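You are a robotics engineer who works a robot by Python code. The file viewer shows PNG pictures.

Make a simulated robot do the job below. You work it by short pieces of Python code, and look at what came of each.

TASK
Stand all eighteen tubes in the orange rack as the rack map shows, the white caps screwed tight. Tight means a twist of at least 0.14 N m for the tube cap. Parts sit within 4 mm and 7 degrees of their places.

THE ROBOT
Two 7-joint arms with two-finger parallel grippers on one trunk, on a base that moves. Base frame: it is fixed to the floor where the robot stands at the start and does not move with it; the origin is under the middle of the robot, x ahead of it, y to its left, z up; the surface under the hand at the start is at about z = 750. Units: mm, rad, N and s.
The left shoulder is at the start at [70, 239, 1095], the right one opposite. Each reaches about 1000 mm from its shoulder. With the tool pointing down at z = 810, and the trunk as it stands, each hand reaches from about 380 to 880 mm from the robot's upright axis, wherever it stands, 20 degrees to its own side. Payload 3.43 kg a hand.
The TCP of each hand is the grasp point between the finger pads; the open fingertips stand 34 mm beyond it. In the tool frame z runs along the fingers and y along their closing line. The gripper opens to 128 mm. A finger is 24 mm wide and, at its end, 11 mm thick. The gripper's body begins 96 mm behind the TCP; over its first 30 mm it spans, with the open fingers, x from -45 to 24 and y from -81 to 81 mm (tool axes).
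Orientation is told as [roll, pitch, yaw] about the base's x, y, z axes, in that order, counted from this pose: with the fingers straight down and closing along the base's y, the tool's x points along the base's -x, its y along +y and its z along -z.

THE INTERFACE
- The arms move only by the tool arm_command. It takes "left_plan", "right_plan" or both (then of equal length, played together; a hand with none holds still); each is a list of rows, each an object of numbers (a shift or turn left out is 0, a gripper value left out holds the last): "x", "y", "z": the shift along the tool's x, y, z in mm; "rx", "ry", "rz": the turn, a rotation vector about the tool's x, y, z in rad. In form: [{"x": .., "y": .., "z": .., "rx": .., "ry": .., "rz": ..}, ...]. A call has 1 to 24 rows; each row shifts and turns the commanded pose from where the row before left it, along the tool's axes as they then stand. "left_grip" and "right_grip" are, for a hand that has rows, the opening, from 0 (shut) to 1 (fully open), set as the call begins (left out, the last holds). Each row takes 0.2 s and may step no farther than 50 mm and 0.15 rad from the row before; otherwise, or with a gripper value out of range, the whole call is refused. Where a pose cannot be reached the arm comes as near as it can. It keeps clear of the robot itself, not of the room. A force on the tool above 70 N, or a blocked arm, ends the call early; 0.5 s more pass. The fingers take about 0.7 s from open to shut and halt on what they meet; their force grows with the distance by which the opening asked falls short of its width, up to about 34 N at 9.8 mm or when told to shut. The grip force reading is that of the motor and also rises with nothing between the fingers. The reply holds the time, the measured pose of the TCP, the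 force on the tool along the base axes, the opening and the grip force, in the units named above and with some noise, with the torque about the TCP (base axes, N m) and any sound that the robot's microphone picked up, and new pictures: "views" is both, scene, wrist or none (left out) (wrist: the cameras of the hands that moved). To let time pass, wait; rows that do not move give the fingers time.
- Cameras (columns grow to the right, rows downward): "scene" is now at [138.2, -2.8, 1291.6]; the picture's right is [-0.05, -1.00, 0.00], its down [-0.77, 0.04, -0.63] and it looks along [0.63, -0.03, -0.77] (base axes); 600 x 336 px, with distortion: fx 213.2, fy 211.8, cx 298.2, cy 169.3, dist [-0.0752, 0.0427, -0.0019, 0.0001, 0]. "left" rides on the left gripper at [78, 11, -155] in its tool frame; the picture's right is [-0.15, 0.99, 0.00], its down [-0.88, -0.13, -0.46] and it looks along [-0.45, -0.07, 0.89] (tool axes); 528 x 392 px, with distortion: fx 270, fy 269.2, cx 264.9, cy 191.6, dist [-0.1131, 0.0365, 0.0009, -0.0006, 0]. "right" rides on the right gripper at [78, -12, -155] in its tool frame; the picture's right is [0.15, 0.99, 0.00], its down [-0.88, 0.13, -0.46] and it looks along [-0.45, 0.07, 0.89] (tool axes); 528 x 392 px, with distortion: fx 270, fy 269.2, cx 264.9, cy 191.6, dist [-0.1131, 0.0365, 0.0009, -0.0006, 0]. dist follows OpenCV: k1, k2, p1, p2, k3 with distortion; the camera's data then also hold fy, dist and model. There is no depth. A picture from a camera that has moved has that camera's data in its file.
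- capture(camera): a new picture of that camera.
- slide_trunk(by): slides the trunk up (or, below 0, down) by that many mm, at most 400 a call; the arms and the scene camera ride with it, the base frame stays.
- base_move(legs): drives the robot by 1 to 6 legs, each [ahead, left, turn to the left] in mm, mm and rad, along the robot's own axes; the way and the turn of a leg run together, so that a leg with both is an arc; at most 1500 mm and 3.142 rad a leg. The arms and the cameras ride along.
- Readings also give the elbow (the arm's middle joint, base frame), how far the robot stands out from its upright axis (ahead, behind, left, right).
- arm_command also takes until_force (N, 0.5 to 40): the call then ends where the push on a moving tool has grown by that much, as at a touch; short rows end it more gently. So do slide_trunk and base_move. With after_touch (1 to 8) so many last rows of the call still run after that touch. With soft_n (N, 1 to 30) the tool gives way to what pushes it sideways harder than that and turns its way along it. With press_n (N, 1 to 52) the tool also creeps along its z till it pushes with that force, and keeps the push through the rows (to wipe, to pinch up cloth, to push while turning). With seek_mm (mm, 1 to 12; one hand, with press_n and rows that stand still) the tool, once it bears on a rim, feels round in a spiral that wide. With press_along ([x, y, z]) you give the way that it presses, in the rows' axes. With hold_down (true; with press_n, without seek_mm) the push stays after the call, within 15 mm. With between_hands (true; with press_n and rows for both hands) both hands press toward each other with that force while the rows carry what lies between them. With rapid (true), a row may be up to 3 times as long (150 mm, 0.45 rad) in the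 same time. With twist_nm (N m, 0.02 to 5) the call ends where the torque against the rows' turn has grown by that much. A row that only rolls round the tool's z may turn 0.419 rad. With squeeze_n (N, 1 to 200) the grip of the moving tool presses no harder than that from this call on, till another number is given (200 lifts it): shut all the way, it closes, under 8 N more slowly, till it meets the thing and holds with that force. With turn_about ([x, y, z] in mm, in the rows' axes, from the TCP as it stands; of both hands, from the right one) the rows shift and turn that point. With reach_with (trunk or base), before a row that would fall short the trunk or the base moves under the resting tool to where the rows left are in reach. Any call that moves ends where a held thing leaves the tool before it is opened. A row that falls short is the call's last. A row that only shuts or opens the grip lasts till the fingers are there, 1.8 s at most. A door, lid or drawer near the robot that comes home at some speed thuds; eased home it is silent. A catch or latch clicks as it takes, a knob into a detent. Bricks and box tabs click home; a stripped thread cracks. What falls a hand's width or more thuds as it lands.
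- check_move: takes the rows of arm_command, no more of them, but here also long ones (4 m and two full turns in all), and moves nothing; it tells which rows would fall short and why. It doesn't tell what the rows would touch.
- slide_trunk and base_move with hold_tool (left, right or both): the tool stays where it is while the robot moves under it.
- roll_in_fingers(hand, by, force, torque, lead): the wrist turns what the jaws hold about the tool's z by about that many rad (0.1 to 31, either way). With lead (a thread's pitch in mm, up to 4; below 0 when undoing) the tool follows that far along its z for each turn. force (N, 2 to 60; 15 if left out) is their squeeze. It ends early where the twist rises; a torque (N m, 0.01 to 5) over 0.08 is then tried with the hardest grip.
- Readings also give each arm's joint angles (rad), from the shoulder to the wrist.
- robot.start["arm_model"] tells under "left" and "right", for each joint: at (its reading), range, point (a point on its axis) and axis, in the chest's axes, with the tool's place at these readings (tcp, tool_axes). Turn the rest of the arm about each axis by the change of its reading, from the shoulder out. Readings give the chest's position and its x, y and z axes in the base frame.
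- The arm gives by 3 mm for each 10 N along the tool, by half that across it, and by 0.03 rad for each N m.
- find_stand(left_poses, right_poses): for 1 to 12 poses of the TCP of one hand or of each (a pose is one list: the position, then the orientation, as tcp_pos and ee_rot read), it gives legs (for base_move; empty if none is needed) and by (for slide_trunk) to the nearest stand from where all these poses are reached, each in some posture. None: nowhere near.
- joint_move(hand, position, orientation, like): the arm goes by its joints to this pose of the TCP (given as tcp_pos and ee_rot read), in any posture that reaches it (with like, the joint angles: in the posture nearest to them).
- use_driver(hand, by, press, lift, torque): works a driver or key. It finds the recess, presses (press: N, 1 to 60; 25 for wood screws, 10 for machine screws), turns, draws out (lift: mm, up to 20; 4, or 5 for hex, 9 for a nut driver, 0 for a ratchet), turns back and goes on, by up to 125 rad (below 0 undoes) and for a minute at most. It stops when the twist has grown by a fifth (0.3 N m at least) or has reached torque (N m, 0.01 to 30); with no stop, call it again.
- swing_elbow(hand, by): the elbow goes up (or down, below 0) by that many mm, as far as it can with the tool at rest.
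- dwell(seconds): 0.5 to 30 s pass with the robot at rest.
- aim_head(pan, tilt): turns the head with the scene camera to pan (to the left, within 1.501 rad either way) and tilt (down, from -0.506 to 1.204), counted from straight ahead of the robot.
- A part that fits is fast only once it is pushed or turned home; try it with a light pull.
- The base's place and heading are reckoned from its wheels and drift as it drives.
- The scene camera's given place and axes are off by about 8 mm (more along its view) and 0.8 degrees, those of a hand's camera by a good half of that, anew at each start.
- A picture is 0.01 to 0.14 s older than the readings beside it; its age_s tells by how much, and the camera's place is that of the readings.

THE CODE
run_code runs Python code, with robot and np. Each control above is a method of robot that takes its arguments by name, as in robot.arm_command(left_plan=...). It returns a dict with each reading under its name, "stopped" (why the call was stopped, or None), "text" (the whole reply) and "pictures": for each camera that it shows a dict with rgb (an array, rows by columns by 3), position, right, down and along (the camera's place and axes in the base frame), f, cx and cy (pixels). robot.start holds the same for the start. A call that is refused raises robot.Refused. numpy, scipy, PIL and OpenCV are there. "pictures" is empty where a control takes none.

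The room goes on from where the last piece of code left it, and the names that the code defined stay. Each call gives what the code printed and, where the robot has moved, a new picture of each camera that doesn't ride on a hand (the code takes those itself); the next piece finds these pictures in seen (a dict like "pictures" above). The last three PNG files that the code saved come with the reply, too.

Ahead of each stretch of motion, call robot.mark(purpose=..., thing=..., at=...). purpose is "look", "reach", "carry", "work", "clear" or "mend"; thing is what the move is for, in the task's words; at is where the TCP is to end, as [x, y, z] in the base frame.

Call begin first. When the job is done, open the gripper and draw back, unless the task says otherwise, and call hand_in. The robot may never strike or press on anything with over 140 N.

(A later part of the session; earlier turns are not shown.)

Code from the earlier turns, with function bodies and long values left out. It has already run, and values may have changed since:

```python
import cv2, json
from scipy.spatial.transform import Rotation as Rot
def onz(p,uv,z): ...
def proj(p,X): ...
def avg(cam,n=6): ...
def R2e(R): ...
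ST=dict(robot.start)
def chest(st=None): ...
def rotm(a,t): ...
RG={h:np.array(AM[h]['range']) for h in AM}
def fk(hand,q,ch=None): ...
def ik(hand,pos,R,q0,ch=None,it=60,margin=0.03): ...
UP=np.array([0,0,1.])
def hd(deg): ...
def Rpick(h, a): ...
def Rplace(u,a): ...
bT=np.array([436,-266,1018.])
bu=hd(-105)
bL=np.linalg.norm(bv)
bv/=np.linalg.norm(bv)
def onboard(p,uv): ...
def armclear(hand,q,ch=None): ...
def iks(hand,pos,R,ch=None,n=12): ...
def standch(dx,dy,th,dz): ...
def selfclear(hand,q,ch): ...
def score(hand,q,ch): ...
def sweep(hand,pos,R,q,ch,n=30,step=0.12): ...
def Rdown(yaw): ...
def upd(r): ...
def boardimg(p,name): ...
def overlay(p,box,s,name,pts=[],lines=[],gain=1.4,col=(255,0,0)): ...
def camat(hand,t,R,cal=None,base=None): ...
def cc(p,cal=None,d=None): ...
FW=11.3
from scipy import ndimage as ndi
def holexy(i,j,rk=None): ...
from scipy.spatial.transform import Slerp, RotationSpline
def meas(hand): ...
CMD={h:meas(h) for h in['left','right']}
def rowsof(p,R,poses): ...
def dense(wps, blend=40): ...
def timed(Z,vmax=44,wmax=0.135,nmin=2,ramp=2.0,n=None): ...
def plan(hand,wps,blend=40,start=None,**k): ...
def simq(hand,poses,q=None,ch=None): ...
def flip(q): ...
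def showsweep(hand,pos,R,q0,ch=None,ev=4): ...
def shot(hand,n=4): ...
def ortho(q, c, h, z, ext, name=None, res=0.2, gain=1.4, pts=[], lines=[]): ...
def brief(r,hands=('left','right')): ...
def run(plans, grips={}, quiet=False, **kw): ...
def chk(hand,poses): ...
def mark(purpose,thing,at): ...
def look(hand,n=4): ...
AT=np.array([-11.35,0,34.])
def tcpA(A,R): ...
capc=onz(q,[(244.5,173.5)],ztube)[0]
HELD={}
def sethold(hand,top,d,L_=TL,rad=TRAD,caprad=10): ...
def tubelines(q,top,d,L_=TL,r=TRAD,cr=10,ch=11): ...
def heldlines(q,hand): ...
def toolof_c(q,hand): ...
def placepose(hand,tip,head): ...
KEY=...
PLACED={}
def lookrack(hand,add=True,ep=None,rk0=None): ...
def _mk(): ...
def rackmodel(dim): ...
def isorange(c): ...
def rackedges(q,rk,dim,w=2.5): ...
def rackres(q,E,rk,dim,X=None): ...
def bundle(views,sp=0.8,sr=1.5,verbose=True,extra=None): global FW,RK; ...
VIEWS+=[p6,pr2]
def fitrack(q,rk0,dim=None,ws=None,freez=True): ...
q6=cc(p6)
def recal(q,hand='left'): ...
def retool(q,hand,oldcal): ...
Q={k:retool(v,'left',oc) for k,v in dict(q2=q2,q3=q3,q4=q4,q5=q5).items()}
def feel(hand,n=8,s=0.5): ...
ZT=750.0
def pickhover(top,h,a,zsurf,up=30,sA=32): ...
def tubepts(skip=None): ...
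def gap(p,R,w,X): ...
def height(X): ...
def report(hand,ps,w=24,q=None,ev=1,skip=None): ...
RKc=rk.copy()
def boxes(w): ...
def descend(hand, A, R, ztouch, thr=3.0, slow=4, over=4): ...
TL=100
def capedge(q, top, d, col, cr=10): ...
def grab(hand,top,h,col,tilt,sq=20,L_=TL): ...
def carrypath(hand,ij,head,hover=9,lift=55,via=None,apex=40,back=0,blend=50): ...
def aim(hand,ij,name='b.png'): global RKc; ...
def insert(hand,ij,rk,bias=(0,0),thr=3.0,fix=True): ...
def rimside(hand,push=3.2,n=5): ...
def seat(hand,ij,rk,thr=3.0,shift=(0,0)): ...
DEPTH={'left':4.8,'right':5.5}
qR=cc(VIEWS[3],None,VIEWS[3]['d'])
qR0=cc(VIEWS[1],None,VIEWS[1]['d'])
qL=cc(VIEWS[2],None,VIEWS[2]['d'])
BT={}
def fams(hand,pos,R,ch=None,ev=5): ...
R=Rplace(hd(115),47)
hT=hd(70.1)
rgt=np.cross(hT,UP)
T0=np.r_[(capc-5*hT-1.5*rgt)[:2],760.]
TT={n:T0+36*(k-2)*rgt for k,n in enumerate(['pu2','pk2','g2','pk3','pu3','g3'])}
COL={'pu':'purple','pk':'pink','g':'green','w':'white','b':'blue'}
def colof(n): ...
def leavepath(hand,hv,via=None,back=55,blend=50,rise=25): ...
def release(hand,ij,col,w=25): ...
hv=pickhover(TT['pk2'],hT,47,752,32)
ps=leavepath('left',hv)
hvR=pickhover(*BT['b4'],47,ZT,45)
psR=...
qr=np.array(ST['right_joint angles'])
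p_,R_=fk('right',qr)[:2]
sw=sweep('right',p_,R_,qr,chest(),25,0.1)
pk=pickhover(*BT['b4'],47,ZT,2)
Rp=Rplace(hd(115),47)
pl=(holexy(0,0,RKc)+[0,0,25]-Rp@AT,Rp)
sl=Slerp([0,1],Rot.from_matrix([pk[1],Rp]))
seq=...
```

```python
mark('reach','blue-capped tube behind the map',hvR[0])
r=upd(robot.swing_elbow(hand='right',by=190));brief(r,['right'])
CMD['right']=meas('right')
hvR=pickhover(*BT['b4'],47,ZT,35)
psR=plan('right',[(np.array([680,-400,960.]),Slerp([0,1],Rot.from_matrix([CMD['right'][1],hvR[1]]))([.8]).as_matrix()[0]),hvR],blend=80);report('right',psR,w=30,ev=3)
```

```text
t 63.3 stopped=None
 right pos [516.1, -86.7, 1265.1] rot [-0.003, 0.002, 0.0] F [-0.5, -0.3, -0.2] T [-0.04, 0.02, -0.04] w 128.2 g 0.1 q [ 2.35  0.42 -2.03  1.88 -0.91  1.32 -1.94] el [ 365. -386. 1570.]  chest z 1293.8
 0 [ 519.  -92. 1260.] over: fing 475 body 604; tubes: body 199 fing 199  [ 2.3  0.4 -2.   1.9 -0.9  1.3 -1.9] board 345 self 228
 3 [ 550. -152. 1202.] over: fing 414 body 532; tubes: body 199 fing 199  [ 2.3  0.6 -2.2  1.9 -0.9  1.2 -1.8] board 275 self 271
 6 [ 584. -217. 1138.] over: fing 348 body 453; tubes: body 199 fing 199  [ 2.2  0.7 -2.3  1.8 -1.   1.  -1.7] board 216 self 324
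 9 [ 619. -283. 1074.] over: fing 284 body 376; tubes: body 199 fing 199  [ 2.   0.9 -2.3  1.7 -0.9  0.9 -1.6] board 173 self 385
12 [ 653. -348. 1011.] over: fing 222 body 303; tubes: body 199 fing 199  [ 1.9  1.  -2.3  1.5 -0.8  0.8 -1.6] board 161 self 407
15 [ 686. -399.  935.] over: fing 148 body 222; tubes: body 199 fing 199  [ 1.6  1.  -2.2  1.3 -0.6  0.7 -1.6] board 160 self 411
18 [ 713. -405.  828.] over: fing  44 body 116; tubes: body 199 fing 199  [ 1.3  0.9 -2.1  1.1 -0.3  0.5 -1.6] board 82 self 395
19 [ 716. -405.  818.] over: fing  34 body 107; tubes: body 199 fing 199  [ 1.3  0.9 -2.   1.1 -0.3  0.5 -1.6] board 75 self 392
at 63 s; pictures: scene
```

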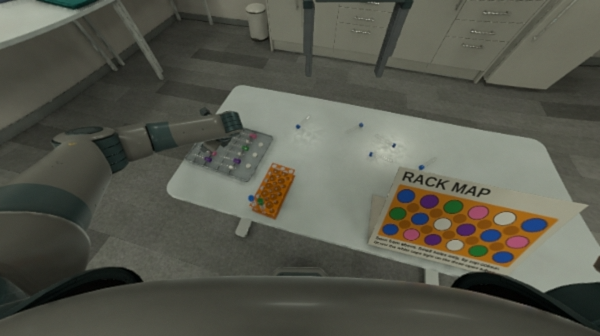

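```python
S4=avg('scene',8);print(onboard(S4,[(588,204),(400,167),(369,243)]));boardimg(S4,'c.png')
def dboard(X):
    X=np.atleast_2d(X)-bT
    a=np.clip(X@bu,0,425);b=np.clip(X@bv,0,bL)
    return np.linalg.norm(X-a[:,None]*bu-b[:,None]*bv,axis=1)
r=run({'right':psR},{'right':30})
q18=look('right')
tb,hb=BT['b4']
overlay(q18,(0,0,528,392),2,'a.png')
ortho(q18,tb,hb,758,(-50,50,-20,120),'b.png',res=.16)
```

```text
[[416.09  -2.77]
 [  2.13   0.16]
 [  2.49 284.1 ]]
t 68.5 stopped=None
 right pos [714.0, -406.1, 818.8] rot [-0.005, 0.752, -2.244] F [0.1, 0.2, -0.4] T [0.0, 0.01, -0.01] w 29.7 g 0.1 q [ 1.26  0.92 -1.95  1.13 -0.45  0.52 -1.49] el [ 338. -557. 1195.]  chest z 1293.4 right joints allow a turn about the tool's z of: [5.061, -1.745]
  err right [-1.99 -1.1   1.19] [ 3.45  1.92 -1.1 ]
at 69 s; pictures: scene, c.png, a.png, b.png
```

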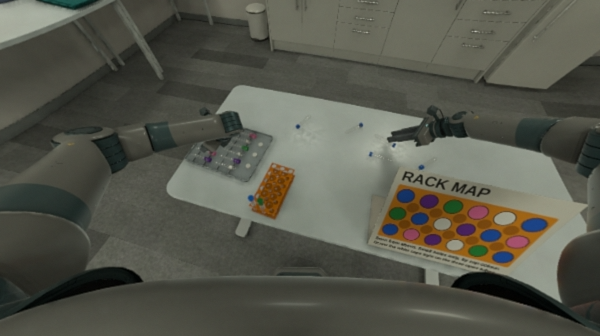

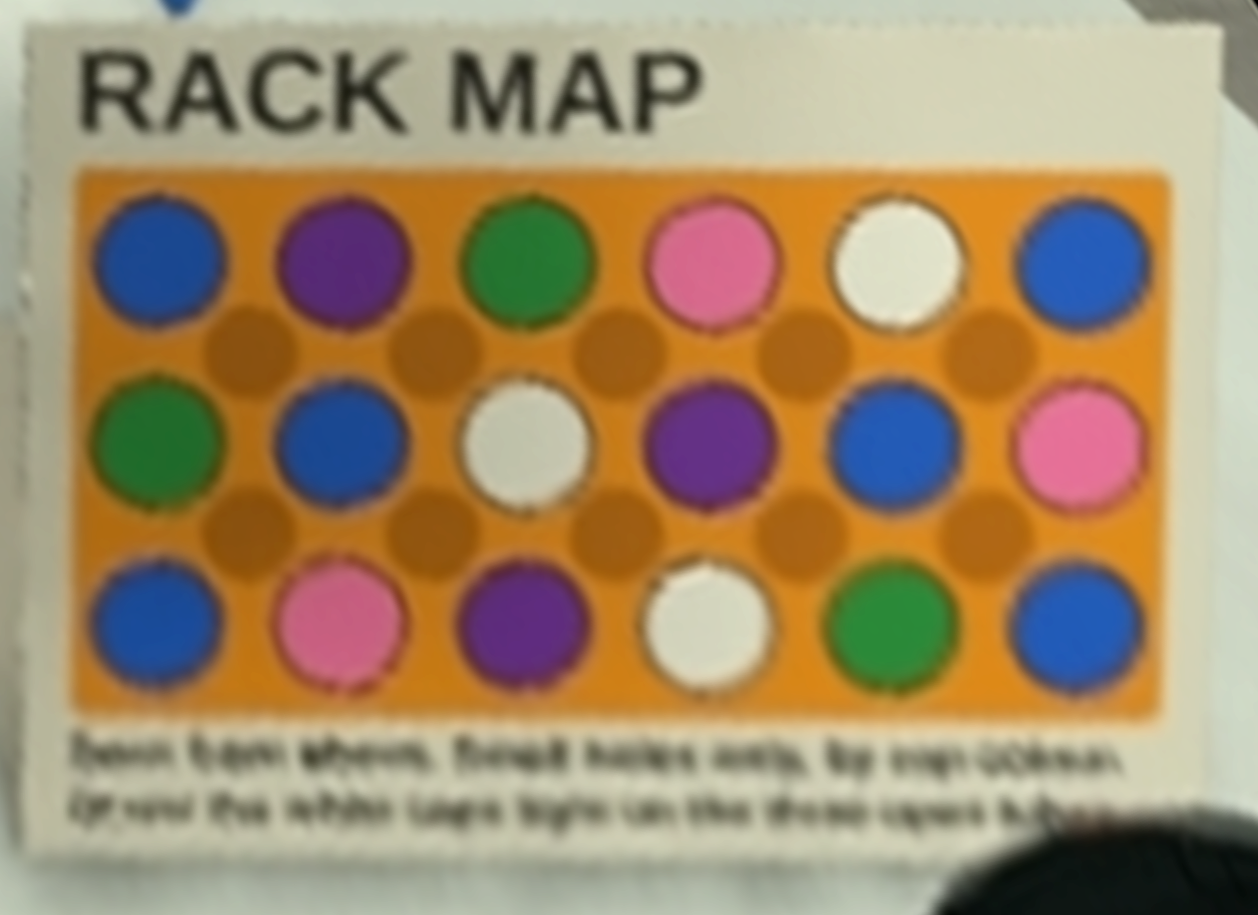

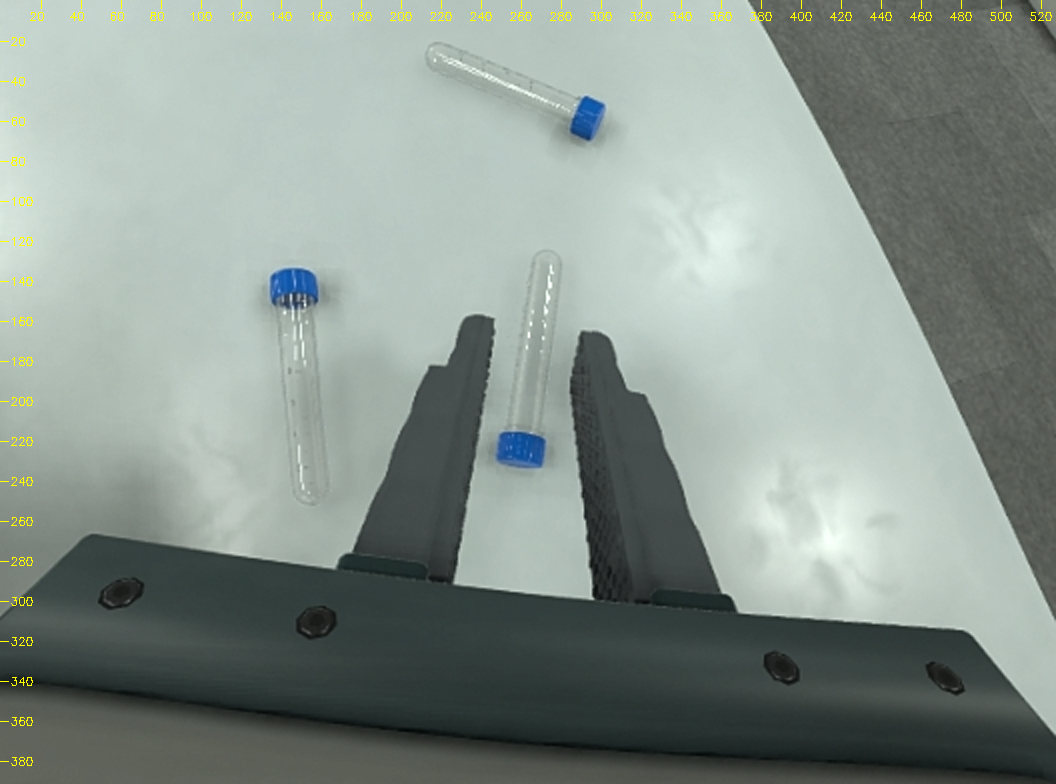

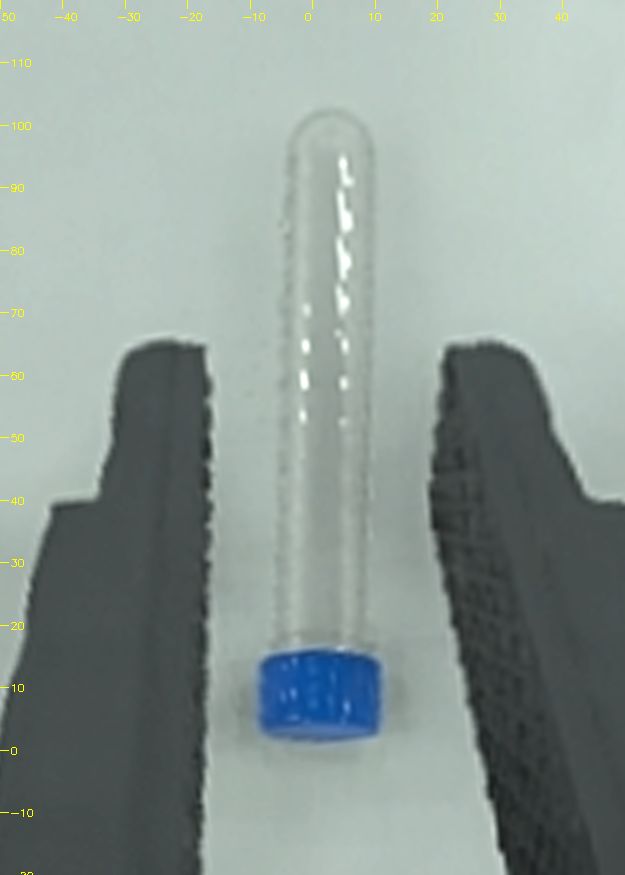

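```python
def adj(top,h,l0,s0,l1,s1=93):
    r_=np.cross(h,UP);a=top+l0*r_+s0*h;b=top+l1*r_+s1*h;return a,(b-a)/np.linalg.norm(b-a)
tb,hb=adj(*BT['b4'],1.2,2.7,3.0,95)
Rb=Rpick(hb,47);Ab=tb+32*hb
report('right',[(tcpA(np.r_[Ab[:2],750],Rb),Rb)],w=30)
overlay(q18,(220,145,320,215),10,'c.png',pts=proj(camat('right',np.zeros(3),np.eye(3)),[[x,y,34] for y in(-14.9,14.9) for x in(FW,-FW)]),gain=1.8)
r=descend('right',Ab,Rb,751,over=5)
q19=look('right');t,R=CMD['right'];print('A cam',t+R@AT)
TRAD=7.4
q20=grab('right',tb,hb,'blue',np.arcsin(2.4/85))
overlay(q20,(220,85,310,250),6,'a.png',lines=heldlines(q20,'right'))
```

```text
0 [ 719. -404.  783.] over: fing   0 body  72; tubes: body 199 fing 199  [ 1.2  0.8 -1.9  1.  -0.4  0.5 -1.6] board 44 self 381
t 71.8 stopped=stopped in row 14 (right hand): the force on the tool changed by as much as was asked; the commanded pose now lies on the row's line, as far along as the tool got
 right pos [718.6, -403.0, 784.3] rot [-0.005, 0.747, -2.26] F [0.3, 0.4, 0.9] T [-0.03, 0.02, 0.03] w 29.7 g 0.2 q [ 1.17  0.86 -1.89  1.03 -0.43  0.53 -1.54] el [ 348. -544. 1164.]  chest z 1293.3 right joints allow a turn about the tool's z of: [5.061, -1.745] stopped in row 14 (right hand): the force on the tool changed by as much as was asked; the commanded pose now lies on the row's line, as far along as the tool got
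  err right [0. 0. 0.] [0. 0. 0.]
A [ 727.86 -391.49  751.64]
A cam [ 729.47 -392.5   750.82]
  err right [-2.16  1.73 -1.56] [ 1.27 -2.79 -1.21]
width 14.4 17.4 [0.0, -0.1, 1.8]
ds -0.40000000000003055
{'top': array([-30.13,   0.  ,   5.29]), 'd': array([0.71, 0.  , 0.7 ]), 'L': 100, 'r': 7.4, 'cr': 10, 'tip': array([40.88,  0.  , 75.7 ]), 'a': np.float64(45.240106667625426)} sA 33.54924273168955 depth 7.164519988099876
at 73 s; pictures: scene, c.png, a.png
```

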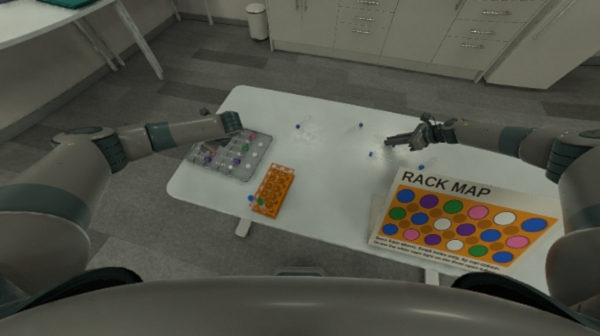

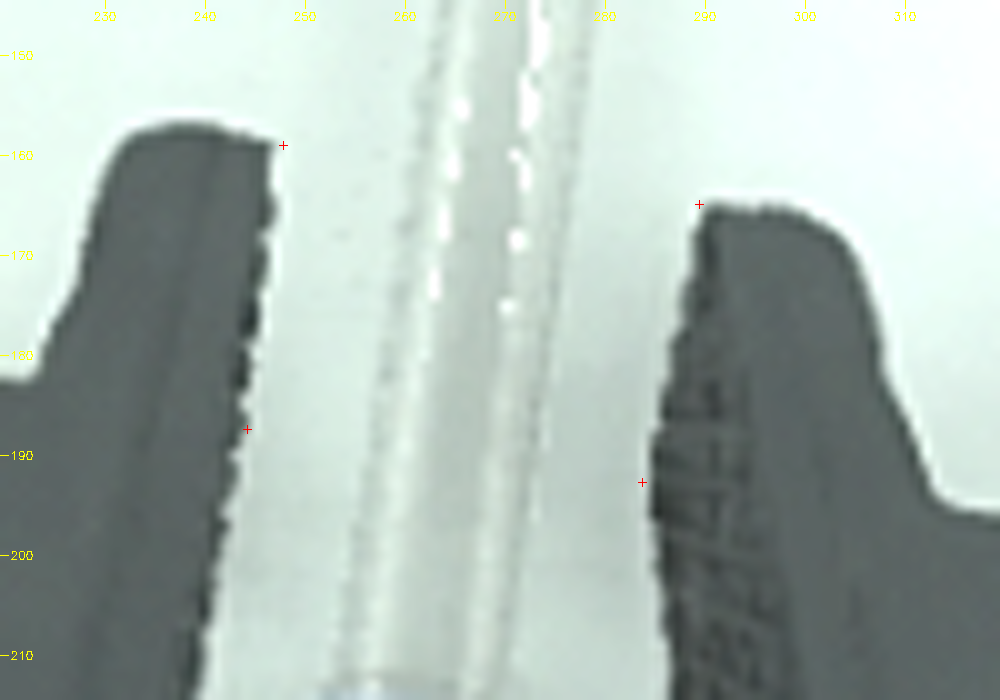

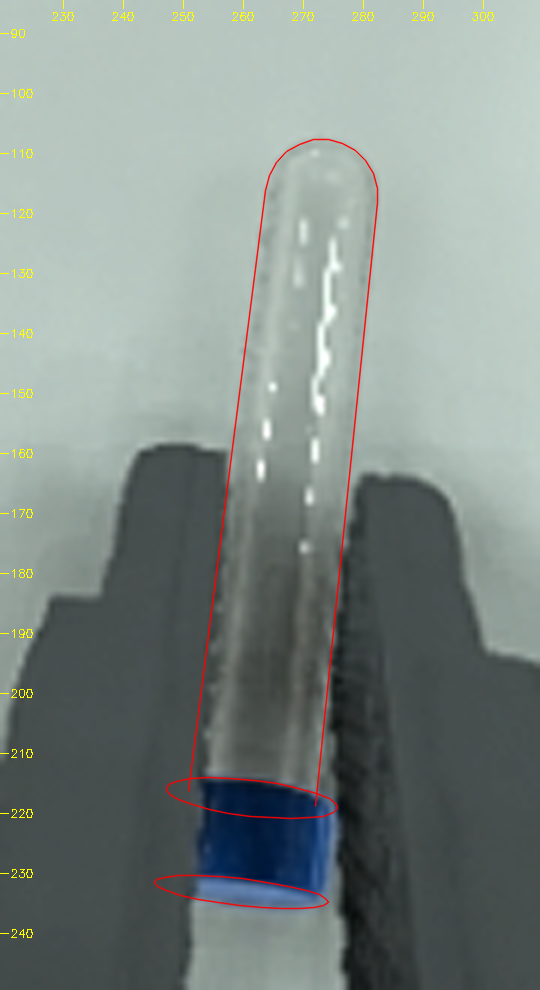

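```python
ps=carrypath('right',(0,0),118,via=[(0.5,(660,-150,935))],lift=65);report('right',ps,w=15);print(chk('right',ps)['text'])
pl=ps[-1];report('right',ps+[(pl[0]-[0,0,52],pl[1])],w=25,ev=50)
```

```text
0 [ 719. -403.  793.] over: fing   9 body  82; tubes: body 199 fing 199 | tip  15, 199  [ 1.2  0.9 -1.9  1.  -0.4  0.5 -1.5] board 50 self 384
 1 [ 719. -402.  825.] over: fing  41 body 114; tubes: body 199 fing 199 | tip  47, 199  [ 1.3  0.9 -2.   1.1 -0.5  0.5 -1.4] board 73 self 394
 2 [ 714. -381.  855.] over: fing  69 body 143; tubes: body 199 fing 199 | tip  73, 199  [ 1.4  0.9 -2.1  1.3 -0.5  0.4 -1.2] board 104 self 400
 3 [ 707. -352.  865.] over: fing  77 body 152; tubes: body 199 fing 199 | tip  79, 199  [ 1.6  0.9 -2.3  1.4 -0.6  0.4 -1. ] board 124 self 396
 4 [ 701. -324.  875.] over: fing  86 body 163; tubes: body 199 fing 199 | tip  84, 199  [ 1.7  0.8 -2.4  1.4 -0.5  0.3 -0.7] board 142 self 389
 5 [ 694. -295.  885.] over: fing  94 body 173; tubes: body 199 fing 199 | tip  88, 199  [ 1.7  0.7 -2.5  1.5 -0.5  0.3 -0.5] board 146 self 379
 6 [ 687. -267.  894.] over: fing 103 body 185; tubes: body 199 fing 199 | tip  93, 199  [ 1.8  0.7 -2.5  1.5 -0.7  0.3 -0.2] board 146 self 374
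 7 [ 681. -238.  904.] over: fing 113 body 197; tubes: body 199 fing 199 | tip  98, 199  [ 1.8  0.6 -2.5  1.5 -0.7  0.4  0. ] board 159 self 365
 8 [ 674. -210.  914.] over: fing 123 body 210; tubes: body 199 fing 199 | tip 103, 199  [ 1.8  0.5 -2.5  1.5 -0.7  0.4  0.2] board 164 self 357
 9 [ 667. -181.  924.] over: fing 133 body 224; tubes: body 199 fing 199 | tip 109, 199  [ 1.8  0.5 -2.5  1.5 -0.7  0.5  0.3] board 168 self 349
10 [ 657. -153.  933.] over: fing 143 body 236; tubes: body 199 fing 199 | tip 113, 199  [ 1.9  0.4 -2.5  1.5 -0.6  0.5  0.4] board 166 self 341
11 [ 631. -126.  934.] over: fing 143 body 235; tubes: body 199 fing 199 | tip 111, 199  [ 1.9  0.4 -2.5  1.6 -0.6  0.5  0.6] board 140 self 336
12 [ 599. -100.  933.] over: fing 142 body 232; tubes: body 199 fing 199 | tip 107, 199  [ 1.9  0.4 -2.5  1.7 -0.6  0.5  0.7] board 117 self 332
13 [567. -74. 932.] over: fing 141 body 230; tubes: body 199 fing 199 | tip 103, 199  [ 1.9  0.3 -2.5  1.7 -0.5  0.5  0.8] board 108 self 327
14 [535. -48. 931.] over: fing 140 body 228; tubes: body 199 fing 190 | tip 100, 192  [ 1.9  0.3 -2.5  1.8 -0.5  0.4  0.9] board 117 self 322
15 [503. -22. 931.] over: fing 140 body 227; tubes: body 199 fing 152 | tip  97, 151  [ 1.9  0.3 -2.5  1.8 -0.4  0.4  1. ] board 138 self 314
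16 [471.   4. 930.] over: fing 116 body 226; tubes: body 199 fing 116 | tip  96, 109  [ 1.8  0.2 -2.5  1.9 -0.3  0.3  1.1] board 142 self 290
17 [439.  31. 929.] over: fing 101 body 204; tubes: body 199 fing  84 | tip  48,  67  [ 1.8  0.2 -2.5  1.9 -0.3  0.3  1.2] board 139 self 261
18 [411.  55. 922.] over: fing  93 body 186; tubes: body 185 fing  56 | tip  42,  32  [ 1.8  0.2 -2.5  2.  -0.2  0.2  1.3] board 135 self 235
19 [400.  69. 898.] over: fing  68 body 154; tubes: body 156 fing  27 | tip  18,  19  [ 1.7  0.2 -2.4  1.9 -0.2  0.2  1.3] board 118 self 226
20 [398.  72. 888.] over: fing  58 body 141; tubes: body 146 fing  17 | tip   8,  16  [ 1.7  0.2 -2.4  1.9 -0.2  0.2  1.3] board 111 self 225
every row is in reach
 0 [ 719. -403.  793.] over: fing   9 body  82; tubes: body 199 fing 199 | tip  15, 199  [ 1.2  0.9 -1.9  1.  -0.4  0.5 -1.5] board 50 self 384
21 [398.  72. 836.] over: fing   6 body  89; tubes: body 110 fing   7 | tip -43,  16  [ 1.5  0.2 -2.4  1.8 -0.2  0.2  1.2] board 81 self 225
at 73 s; pictures: scene
```

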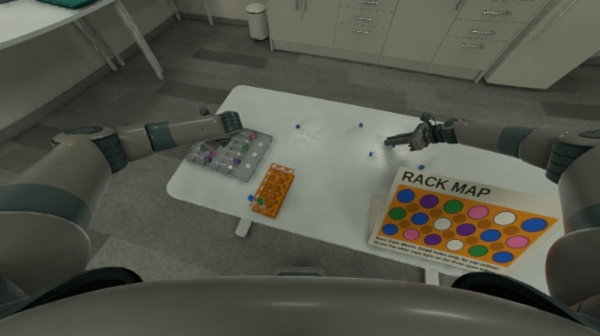

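```python
mark('carry','blue-capped tube',ps[-1][0]-[0,0,52])
r=run({'right':ps})
q21,rk=aim('right',(0,0))
```

```text
t 78.0 stopped=None
 right pos [397.4, 73.5, 886.8] rot [0.009, -0.788, 2.052] F [-1.1, 0.4, 0.2] T [-0.01, -0.01, -0.02] w 14.4 g 17.3 q [ 1.6   0.26 -2.33  1.93 -0.74  0.23  1.83] el [ 489. -323. 1280.]  chest z 1294.4 right joints allow a turn about the tool's z of: [2.443, -5.236]
  err right [-0.51  1.58 -0.91] [-4.36  4.87 -1.1 ]
rack [479.94  96.89 797.21 -20.39] d [1.55 0.76 0.84 0.06] 156 0.12 | axis-hole [-0.42  0.43] tip above 7.5 lean mrad [-0.06 -6.18]
at 78 s; pictures: scene, b.png
```

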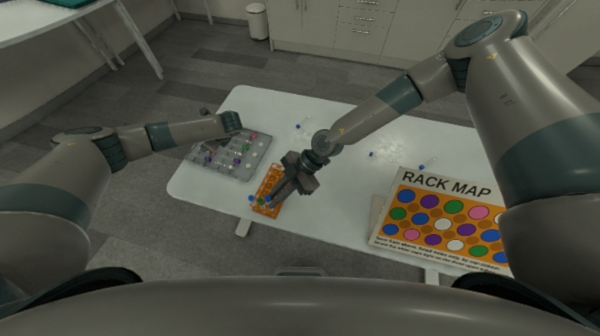

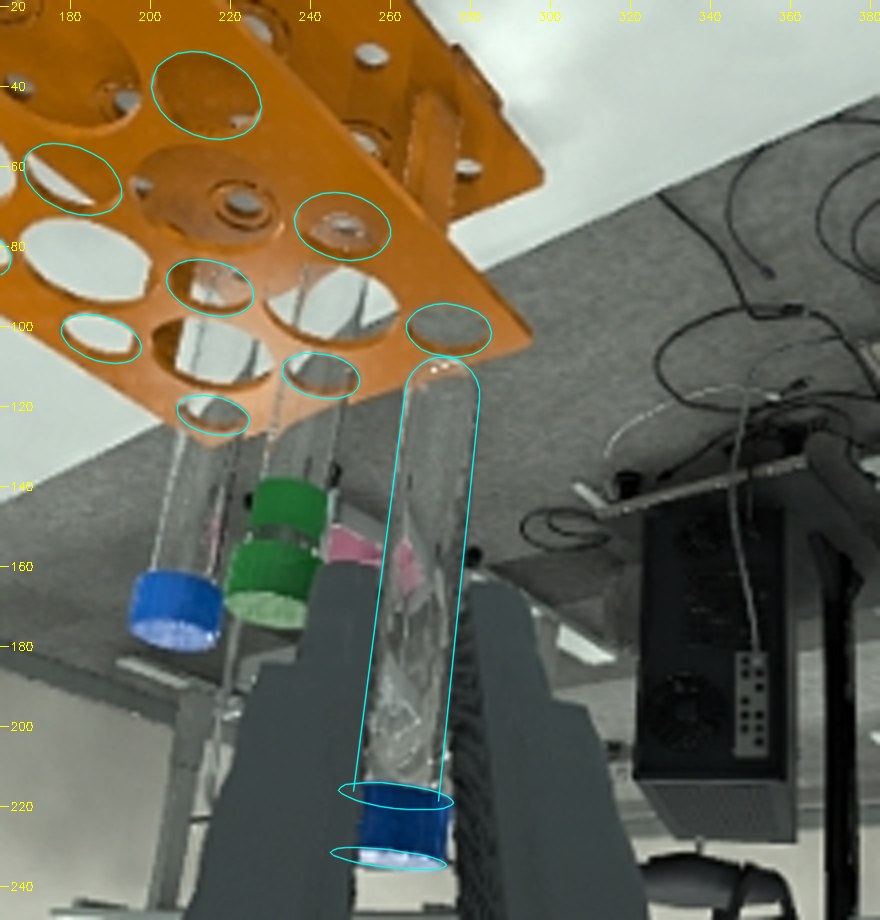

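```python
r=insert('right',(0,0),rk,bias=-0.6*hd(118)[:2])
q22,rk=aim('right',(0,0))
```

```text
t 82.1 stopped=stopped in row 18 (right hand): the force on the tool changed by as much as was asked; the commanded pose now lies on the row's line, as far along as the tool got
 right pos [397.9, 73.4, 837.3] rot [0.008, -0.787, 2.051] F [0.0, -0.6, 1.2] T [-0.02, 0.02, 0.0] w 14.4 g 17.8 q [ 1.49  0.25 -2.33  1.83 -0.76  0.23  1.77] el [ 488. -323. 1235.]  chest z 1294.4 right joints allow a turn about the tool's z of: [2.443, -5.236] stopped in row 18 (right hand): the force on the tool changed by as much as was asked; the commanded pose now lies on the row's line, as far along as the tool got
depth by reading 42.3
rack [479.5   96.32 796.46 -20.31] d [-0.44 -0.57 -0.75  0.08] 179 0.17 | axis-hole [ 0.88 -0.38] tip above -42.7 lean mrad [-0.51 -7.04]
at 82 s; pictures: scene, b.png
```

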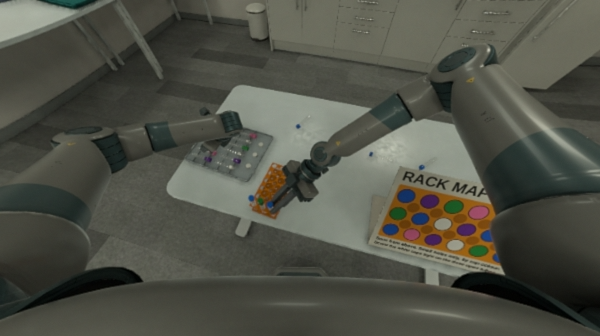

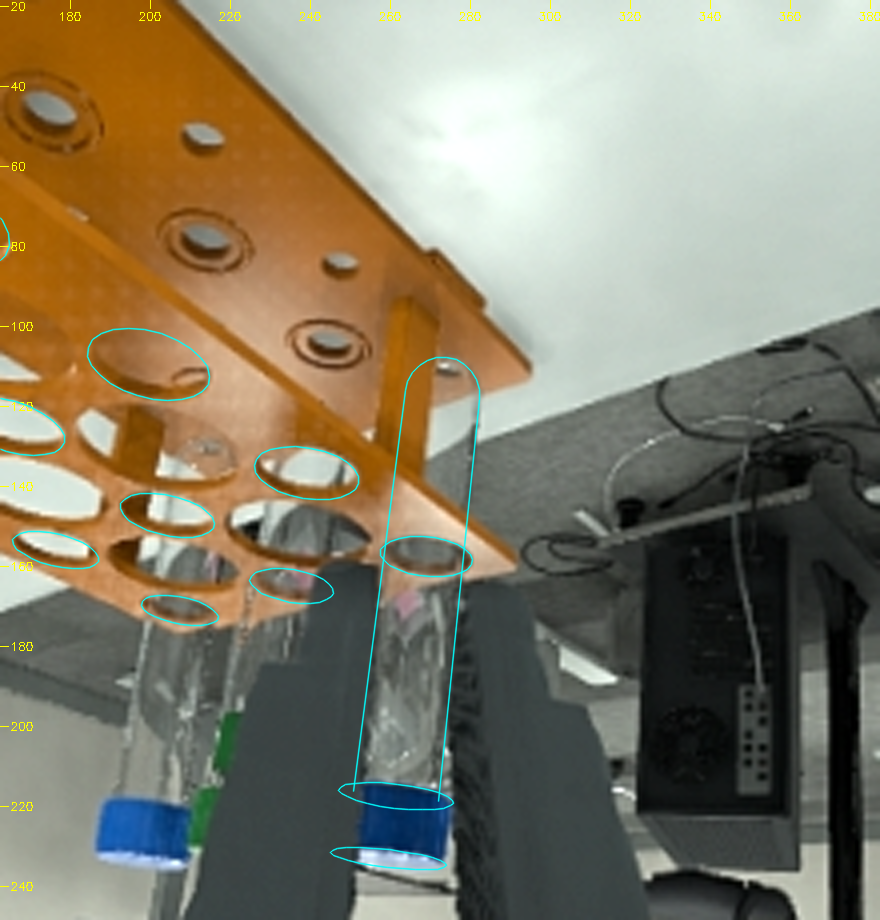

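```python
DEPTH['right']=4.9
CAPS={'c1':np.array([594.5,209.6,762.]),'c2':np.array([650.1,188.8,762.]),'c3':np.array([706,168,762.])}
def bestq(hand,pos,R,ch,seeds):
    al=[]
    for s in seeds:
        q,ok=ik(hand,pos,R,s,ch,120)
        if ok and not(al and min(np.abs(q-x).max() for x in al)<0.3): al+=sweep(hand,pos,R,q,ch,12,0.2)
    if not al:return -99,None
    sc=[min(np.minimum(q-RG[hand][:,0],RG[hand][:,1]-q).min()*300,(q[3]-.3)*200,armclear(hand,q,ch)[0],selfclear(hand,q,ch)) for q in al];k=int(np.argmax(sc));return sc[k],al[k]
sL=[[1.2,.45,-1.8,1.3,.7,-1.6,-.8],[1.1,.67,-1.5,1.7,1.9,-1.5,-1.75]]
sR=[[1.3,.8,-2.1,1.1,-.3,.6,-1.6],[1.5,.25,-2.3,1.8,-.7,.4,1.7],[1.3,.2,-2.2,1,-1.6,1.5,2.6],[1.5,.8,-2.3,1.6,-2.3,1,2.2],[1.3,0,-2.2,1,-.5,1,-.5]]
def plpose(ij,head,a,z=22): R=Rplace(hd(head),a);return holexy(*ij,RKc)+[0,0,z]-R@AT,R
def tasks():
    T=[('left',n,pickhover(TT[n],hT,47,752,2)) for n in['g3','pk3','w1','w3']]+[('left','p%d%d'%ij,plpose(ij,-155,47)) for ij in[(2,1),(2,2),(4,2)]]
    T+=[('right',n,pickhover(TT[n],hT,47,752,2)) for n in['pu1','pk1']]+[('right',n,(CAPS[n]+[0,0,25],Rdown(0))) for n in['c1','c3']]
    T+=[('right','%s/%d'%(n,a),pickhover(*BT[n],a,ZT,2)) for n,a in[('b3',70),('b3',80),('b5',47),('b6',60),('b6',70),('b2',47)]]
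    T+=[('right','p%d%d/%d'%(*ij,a),plpose(ij,115,a)) for ij,a in[((2,0),47),((4,1),47),((5,2),65),((5,0),80)]]+[('right','scr',(holexy(2,1,RKc)+[0,0,100],Rdown(0)))]
    return T
for s in[(90,0,10,170),(90,0,0,170),(100,40,10,200),(120,0,5,200)]:
    ch=standch(*s);print(s,' '.join('%s%s:%d'%(h[0],n,bestq(h,*pr_,ch,sL if h=='left' else sR)[0]) for h,n,pr_ in tasks()))
overlay(q6,(160,20,330,200),5,'a.png',gain=1.6)
```

```text
(90, 0, 10, 170) lg3:146 lpk3:142 lw1:90 lw3:118 lp21:196 lp22:190 lp42:166 rpu1:114 rpk1:120 rc1:115 rc3:124 rb3/70:125 rb3/80:139 rb5/47:-99 rb6/60:61 rb6/70:80 rb2/47:123 rp20/47:83 rp41/47:119 rp52/65:108 rp50/80:81 rscr:98
(90, 0, 0, 170) lg3:148 lpk3:142 lw1:80 lw3:120 lp21:214 lp22:204 lp42:186 rpu1:95 rpk1:101 rc1:57 rc3:54 rb3/70:65 rb3/80:121 rb5/47:109 rb6/60:58 rb6/70:79 rb2/47:86 rp20/47:74 rp41/47:108 rp52/65:97 rp50/80:70 rscr:85
(100, 40, 10, 200) lg3:133 lpk3:140 lw1:88 lw3:116 lp21:197 lp22:190 lp42:173 rpu1:126 rpk1:138 rc1:138 rc3:149 rb3/70:113 rb3/80:152 rb5/47:11 rb6/60:60 rb6/70:82 rb2/47:140 rp20/47:80 rp41/47:119 rp52/65:112 rp50/80:91 rscr:82
(120, 0, 5, 200) lg3:153 lpk3:136 lw1:83 lw3:113 lp21:219 lp22:210 lp42:189 rpu1:115 rpk1:129 rc1:88 rc3:99 rb3/70:126 rb3/80:145 rb5/47:109 rb6/60:67 rb6/70:87 rb2/47:121 rp20/47:85 rp41/47:121 rp52/65:112 rp50/80:87 rscr:63
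at 82 s; pictures: a.png
```

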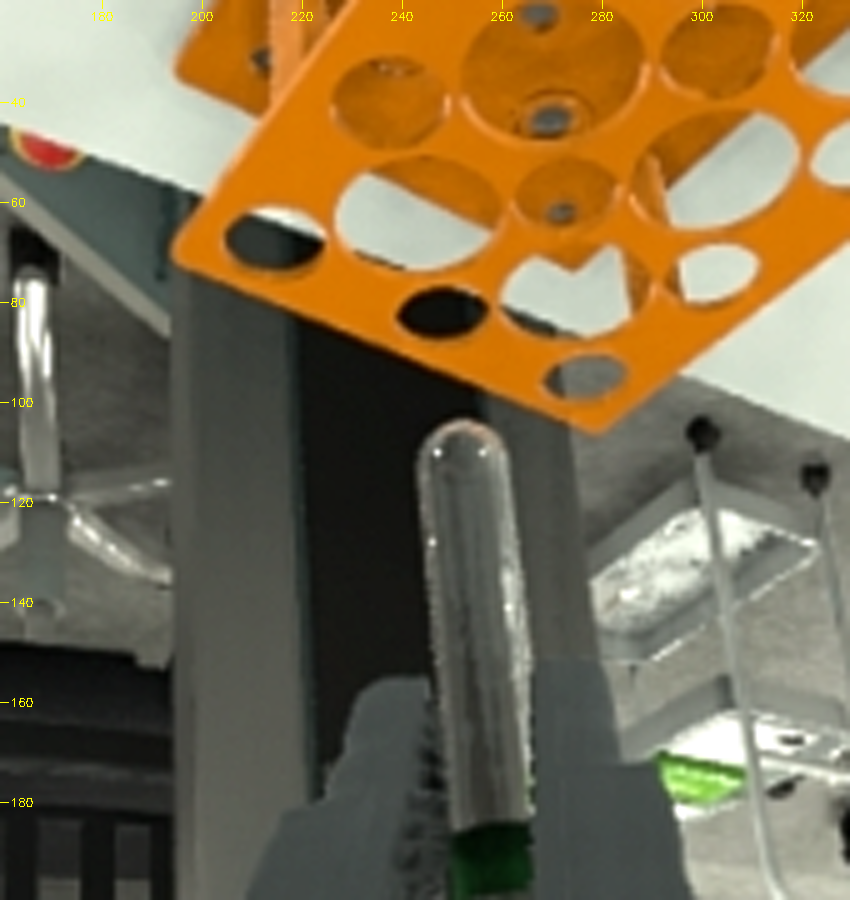

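```python
chB=standch(110,0,5,200)
for yaw in(150,90,30,0,-30,30+45):
    print(yaw,[ik('right',p,Rdown(yaw),[1.6,.3,-2.2,1.7,-.5,1,np.radians(-yaw)-1.6 if yaw<100 else 1.5],chB)[0].round(2) for p in(holexy(2,1,RKc)+[0,0,100],CAPS['c1']+[0,0,25])])
HELD['right']=None;PLACED[(0,0)]='blue'
t,R=CMD['right'];wait=(np.array([545,-120,960.]),Rdown(-45))
print(np.degrees(R2e(R)))
ps=plan('right',[(t-55*R[:,2],R),(np.array([500,-50,940.]),Rdown(-170)@rotm([0,1,0],np.radians(20))),(np.array([525,-90,955.]),Rdown(-110)),wait],blend=60)
report('right',ps,w=25,ev=2);print(chk('right',ps)['text'])
```

```text
150 [array([ 1.99, -0.37, -2.46,  2.06, -1.66,  0.48,  2.9 ]), array([ 1.56, -0.37, -2.46,  1.3 , -1.26,  0.73,  2.14])]
90 [array([ 1.99, -0.37, -2.46,  2.06, -1.66,  0.48, -2.33]), array([ 1.55, -0.31, -2.41,  1.32, -1.4 ,  0.78, -2.97])]
30 [array([ 1.99, -0.37, -2.46,  2.06, -1.66,  0.48, -1.29]), array([ 1.56, -0.37, -2.45,  1.3 , -1.26,  0.73, -2.05])]
0 [array([ 1.99, -0.37, -2.46,  2.06, -1.66,  0.48, -0.76]), array([ 1.56, -0.37, -2.45,  1.3 , -1.26,  0.73, -1.52])]
-30 [array([ 1.99, -0.37, -2.46,  2.06, -1.66,  0.48, -0.24]), array([ 1.56, -0.37, -2.45,  1.3 , -1.26,  0.73, -1.  ])]
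75 [array([ 1.99, -0.37, -2.46,  2.06, -1.66,  0.48, -2.07]), array([ 1.56, -0.37, -2.45,  1.3 , -1.26,  0.73, -2.83])]
[  0.3 -44.9 117.6]
 0 [403.  65. 844.] over: fing  14 body  98; tubes: body 105 fing   4  [ 1.5  0.3 -2.3  1.8 -0.8  0.3  1.8] board 67 self 230
 2 [425.  30. 881.] over: fing  51 body 172; tubes: body 158 fing  36  [ 1.6  0.3 -2.4  1.9 -0.8  0.3  1.7] board 97 self 251
 4 [439.  16. 891.] over: fing 103 body 176; tubes: body 171 fing  57  [ 1.8  0.2 -2.5  1.9 -0.9  0.3  1.7] board 136 self 258
 6 [452.   1. 902.] over: fing 112 body 201; tubes: body 180 fing  77  [ 1.9  0.1 -2.5  2.  -1.1  0.3  1.8] board 155 self 261
 8 [465. -13. 912.] over: fing 123 body 221; tubes: body 184 fing  98  [ 1.9  0.1 -2.5  2.  -1.5  0.4  2.1] board 152 self 261
10 [478. -27. 923.] over: fing 135 body 234; tubes: body 183 fing 121  [ 2.   0.  -2.5  2.1 -1.9  0.5  2.2] board 150 self 248
12 [491. -41. 933.] over: fing 146 body 240; tubes: body 182 fing 145  [ 2.   0.  -2.5  2.2 -2.1  0.6  2.3] board 132 self 225
14 [503. -54. 941.] over: fing 155 body 267; tubes: body 190 fing 164  [ 2.   0.1 -2.5  2.2 -2.2  0.7  2.1] board 116 self 220
16 [509. -64. 945.] over: fing 158 body 274; tubes: body 199 fing 175  [ 2.   0.1 -2.5  2.1 -2.   0.6  1.6] board 116 self 246
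18 [515. -73. 949.] over: fing 162 body 283; tubes: body 199 fing 187  [ 2.   0.2 -2.5  2.1 -1.8  0.6  1.1] board 135 self 266
20 [521. -83. 952.] over: fing 167 body 293; tubes: body 199 fing 196  [ 2.   0.2 -2.5  2.  -1.5  0.6  0.5] board 145 self 277
22 [526. -92. 955.] over: fing 171 body 301; tubes: body 199 fing 199  [ 2.   0.2 -2.5  2.  -1.4  0.7  0.1] board 146 self 286
24 [531. -99. 956.] over: fing 172 body 302; tubes: body 199 fing 199  [ 2.   0.2 -2.5  1.9 -1.4  0.7 -0.1] board 128 self 291
26 [ 536. -106.  958.] over: fing 173 body 303; tubes: body 199 fing 199  [ 2.   0.3 -2.5  1.9 -1.4  0.7 -0.4] board 107 self 295
28 [ 540. -113.  959.] over: fing 174 body 304; tubes: body 199 fing 199  [ 2.   0.3 -2.4  1.9 -1.4  0.8 -0.7] board 99 self 290
30 [ 544. -119.  960.] over: fing 175 body 305; tubes: body 199 fing 199  [ 2.   0.3 -2.4  1.9 -1.4  0.8 -1. ] board 106 self 279
31 [ 545. -120.  960.] over: fing 176 body 306; tubes: body 199 fing 199  [ 2.   0.3 -2.4  1.9 -1.4  0.8 -1. ] board 107 self 278
every row is in reach
at 82 s; pictures: scene
```

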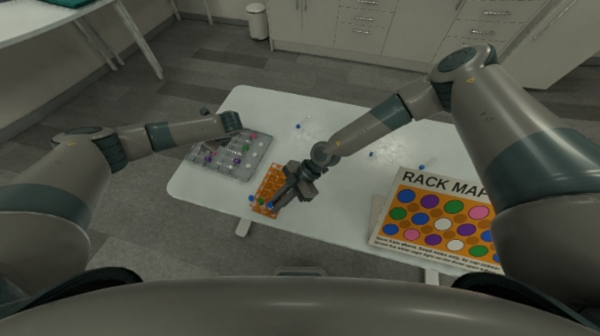

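```python
wait=(np.array([545,-120,960.]),Rdown(-105))
ps=plan('right',[(t-55*R[:,2],R),(np.array([510,-65,945.]),Rdown(-170)@rotm([0,1,0],np.radians(15))),wait],blend=60,wmax=0.145);print(len(ps))
release('right',(0,0),'blue');r=run({'right':ps})
def findtube(q,top,h,col,z=None,name=None):
    top=top.copy()
    if z is not None: top[2]=z
    res=.1;ext=(-15,15,-12,36);a=ortho(q,top,h,top[2],ext,None,res,gain=1.0)
    rg=np.cross(h,UP);l,s=np.meshgrid(np.arange(ext[0],ext[1],res),np.arange(ext[3],ext[2],-res))
    uv=proj(q,top+l.reshape(-1,1)*rg+s.reshape(-1,1)*h).reshape(l.shape+(2,)).astype(np.float32)
    a=cv2.remap(q['rgb'],uv[...,0],uv[...,1],cv2.INTER_CUBIC).astype(float)
    f=a.max(2)-a.min(2) if col!='white' else a[...,0]+2*(a[...,0]-a[...,2])
    lv,sv=l[0],s[:,0]
    prof=f[:,np.abs(lv)<3].mean(1);lo=np.median(prof[sv>33]);hi=np.median(prof[(sv>19)&(sv<24)])
    k=np.argmax((prof>(lo+hi)/2)&(sv<33.5));s1=sv[k]
    pr_=f[(sv<s1-3)&(sv>s1-8)].mean(0);hi=np.median(pr_[np.abs(lv)<4]);lo=np.percentile(pr_,10)
    m=pr_>lo+(hi-lo)*.4;lab,_=ndi.label(m);ii=np.nonzero(lab==lab[len(lv)//2])[0];lc=(lv[ii[0]]+lv[ii[-1]])/2
    v=top+26*h-q['position'];ob=(v@h)/-v[2]
    ds=s1-7.8*ob-26.3
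    print('label far edge',round(s1,1),'centre',round(lc,2),'width',round(lv[ii[-1]]-lv[ii[0]],1),'ds',round(ds,1))
    if name:ortho(q,top,h,top[2],(-50,50,-15,110),name,res=.2,pts=[(lc,s1),(lv[ii[0]],s1-5),(lv[ii[-1]],s1-5),(lc,ds)])
    return top+lc*rg+ds*h
findtube(Q['q3'][0],TT['g2'],hT,'green');print(TT['g2'])
q23=look('left');tp=findtube(q23,TT['pk2'],hT,'pink',name='a.png')
```

```text
22
t 88.3 stopped=None
 right pos [544.5, -118.7, 959.4] rot [-0.002, -0.001, -1.831] F [-0.8, 0.3, 0.8] T [0.0, -0.02, -0.03] w 24.4 g 0.0 q [ 1.83  0.43 -2.21  1.93 -1.52  1.    0.1 ] el [ 462. -394. 1380.]  chest z 1294.6 right joints allow a turn about the tool's z of: [2.967, -2.967]
  err right [-0.5  1.3 -0.6] [-0.45  2.19  1.59]
label far edge 28.5 centre 0.65 width 15.9 ds -0.1
[688.53 348.78 760.  ]
label far edge 29.2 centre -0.45 width 15.7 ds 0.7
at 88 s; pictures: scene, a.png
```

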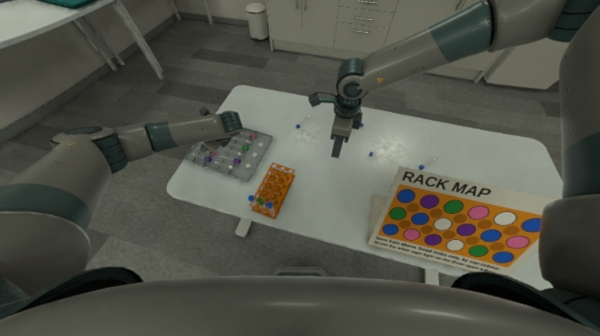

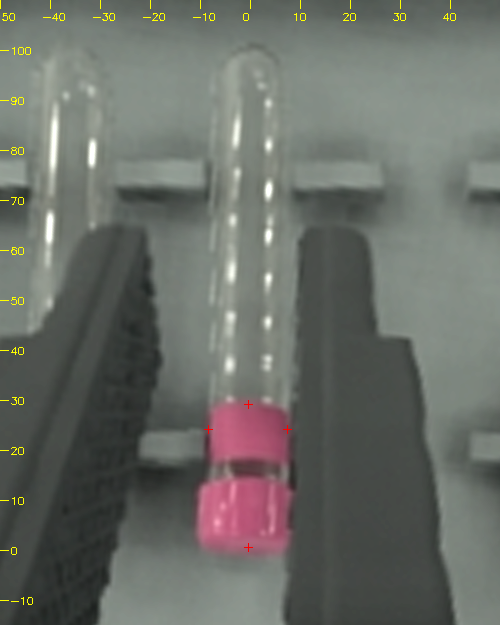

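```python
def traypick(hand,n,a=47,sA=32,sq=20,depth=None,L_=TL):
    col=colof(n);q=look(hand);tp=findtube(q,TT[n],hT,col)
    R=Rpick(hT,a);A=tp+sA*hT
    mark('reach',col+('-capped tube' if col!='white' else ' open tube'),tcpA(np.r_[A[:2],754],R))
    r=descend(hand,A,R,754,over=5)
    if not r['stopped']:print('NO TOUCH');return None
    q=look(hand);t,R=CMD[hand];An=t+R@AT;tp=findtube(q,tp,hT,col,z=An[2]+5.5)
    off=(tp+sA*hT-An)@R[:,1];print('A cam',An,'off',round(off,2))
    if abs(An[2]-753.7)>2.5 or abs(off)>3:print('CHECK');return None
    if depth is not None: DEPTH[hand]=depth
    q=grab(hand,tp,hT,col if col!='white' else None,0.0,sq,L_,shift=off*R[:,1] if abs(off)>.6 else 0)
    overlay(q,(220,80,305,250),5,'a.png',lines=heldlines(q,hand));return q
def grab(hand,top,h,col,tilt,sq=20,L_=TL,shift=0):
    t,R=CMD[hand]
    r=run({hand:[(t+shift,R)]*3},{hand:0},squeeze_n=sq,quiet=True);print('width',r[hand+'_gripper_width'],r[hand+'_grasp_force'],r[hand+'_contact_force'])
    q=look(hand);t,R=CMD[hand];A=t+R@AT
    hh=np.cross(UP,R[:,1]);hh*=np.sign(hh@h);hh/=np.linalg.norm(hh)
    d=hh*np.cos(tilt)-UP*np.sin(tilt)
    tp=A-hh*((A-top)@hh);tp[2]=A[2]+DEPTH[hand]+np.sin(tilt)*92
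    if col: 
        ds=capedge(q,tp,d,col);tp=tp+ds*d;print('ds',round(ds,1))
    sethold(hand,tp,d,L_=L_,rad=TRAD);return q
def summary(hand,ps,w=15,skip=None,a=1):
    qs=simq(hand,ps);TP=tubepts(skip);o=[]
    for (p,R),(qq,ok) in zip(ps,qs):
        X=p+KEY@R.T;c=X[:,2]-height(X);g=gap(p,R,w,TP);v=[c[:4].min(),c[4:].min(),g[0],g[1],999,999]
        if HELD.get(hand):
            H_=HELD[hand];T=p+(H_['top']+np.linspace(0,1,12)[:,None]*(H_['tip']-H_['top']))@R.T
            v[4]=T[-1,2]-height(T[-1:])[0];v[5]=np.linalg.norm(T[:,None]-TP[None],axis=2).min()-8
        oth='left' if hand=='right' else 'right'
        o.append(v+[armclear(hand,qq,chest())[0],selfclear(hand,qq,chest()),armgap(hand,qq,np.array(ST[oth+'_joint angles']))])
    o=np.array(o)[a:];print(len(ps),'rows; min',' '.join('%s %d@%d'%(n,o[:,k].min(),o[:,k].argmin()+a) for k,n in enumerate(['fingZ','bodyZ','body-tube','fing-tube','tipZ','held-tube','board','self','other'])),'IK',all(k for _,k in qs),qs[-1][0].round(2))
    return o
def armpts(hand,q):
    p,R,pts,ax=fk(hand,q);t=np.linspace(0,1,8)[:,None]
    X=np.r_[pts[1]+(pts[3]-pts[1])*t,pts[3]+(pts[5]-pts[3])*t,pts[5]+(p-150*R[:,2]-pts[5])*t[::2],p+np.array([[-10,-35,-125],[-10,35,-125],[78,0,-160],[0,0,-60],[0,0,-25],[0,0,12]])@R.T]
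    return X,np.r_[[60]*8,[55]*8,[48]*4,[45,45,35,28,28,25]]
def armgap(hand,q,qo):
    X,a=armpts(hand,q);Y,b=armpts('left' if hand=='right' else 'right',qo)
    return (np.linalg.norm(X[:,None]-Y[None],axis=2)-a[:,None]-b[None]).min()
q=traypick('left','pk2',depth=5.0)
if q is not None:
    ps=carrypath('left',(1,0),-155,apex=45);summary('left',ps);report('left',ps,w=15,ev=2)
```

```text
label far edge 29.2 centre -0.45 width 15.7 ds 0.7
t 91.4 stopped=stopped in row 13 (left hand): the force on the tool changed by as much as was asked; the commanded pose now lies on the row's line, as far along as the tool got
 left pos [659.8, 377.2, 786.2] rot [-0.003, 0.749, -1.919] F [-0.5, -0.5, -0.1] T [0.02, -0.01, 0.0] w 24.8 g 0.0 q [ 1.03  0.59 -1.61  1.42  0.55 -1.64 -0.9 ] el [ 393.  449. 1104.]  chest z 1294.6 left joints allow a turn about the tool's z of: [2.443, -5.061] stopped in row 13 (left hand): the force on the tool changed by as much as was asked; the commanded pose now lies on the row's line, as far along as the tool got
  err left [0. 0. 0.] [0. 0. 0.]
A [664.77 391.18 753.57]
label far edge 28.9 centre 0.4 width 15.4 ds 0.1
A cam [665.21 392.01 753.67] off 0.58
width 14.9 17.8 [-1.2, -0.7, 1.3]
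ds -0.5
{'top': array([-31.23,   0.  ,   8.51]), 'd': array([0.73, 0.  , 0.68]), 'L': 100, 'r': 7.4, 'cr': 10, 'tip': array([41.73,  0.  , 76.9 ]), 'a': np.float64(46.850579507379166)} sA 31.933467972639292 depth 4.999986922936955
16 rows; min fingZ 24@1 bodyZ 97@1 body-tube 115@15 fing-tube 21@15 tipZ 8@15 held-tube 16@15 board 313@15 self 299@15 other 98@13 IK True [ 0.92  0.52 -1.23  1.58  1.83 -1.69 -1.69]
 0 [660. 377. 797.] over: fing  -7 body  64; tubes: body 157 fing 199 | tip  -2, 199  [ 1.   0.6 -1.6  1.4  0.6 -1.6 -0.9] board 461 self 325
 2 [643. 354. 849.] over: fing  41 body 123; tubes: body 180 fing 199 | tip  39, 199  [ 1.1  0.7 -1.5  1.6  0.7 -1.7 -1. ] board 454 self 333
 4 [610. 308. 864.] over: fing  54 body 153; tubes: body 171 fing 199 | tip  37, 199  [ 1.1  0.7 -1.5  1.7  0.9 -1.7 -1.1] board 450 self 333
 6 [576. 262. 879.] over: fing  69 body 182; tubes: body 170 fing 168 | tip  38, 149  [ 1.1  0.7 -1.4  1.7  1.1 -1.7 -1.2] board 451 self 332
 8 [543. 217. 895.] over: fing  84 body 200; tubes: body 174 fing 113 | tip  42, 103  [ 1.1  0.7 -1.3  1.7  1.3 -1.7 -1.3] board 420 self 331
10 [510. 171. 910.] over: fing  83 body 207; tubes: body 181 fing  67 | tip  73,  70  [ 1.1  0.6 -1.3  1.7  1.6 -1.7 -1.4] board 378 self 327
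12 [477. 126. 925.] over: fing  92 body 187; tubes: body 175 fing  55 | tip  41,  44  [ 1.   0.6 -1.2  1.7  1.7 -1.7 -1.5] board 339 self 318
14 [448.  95. 899.] over: fing  69 body 151; tubes: body 125 fing  26 | tip  18,  19  [ 0.9  0.5 -1.2  1.6  1.8 -1.7 -1.7] board 314 self 302
15 [444.  94. 889.] over: fing  60 body 139; tubes: body 115 fing  21 | tip   8,  16  [ 0.9  0.5 -1.2  1.6  1.8 -1.7 -1.7] board 313 self 299
at 93 s; pictures: scene, a.png
```

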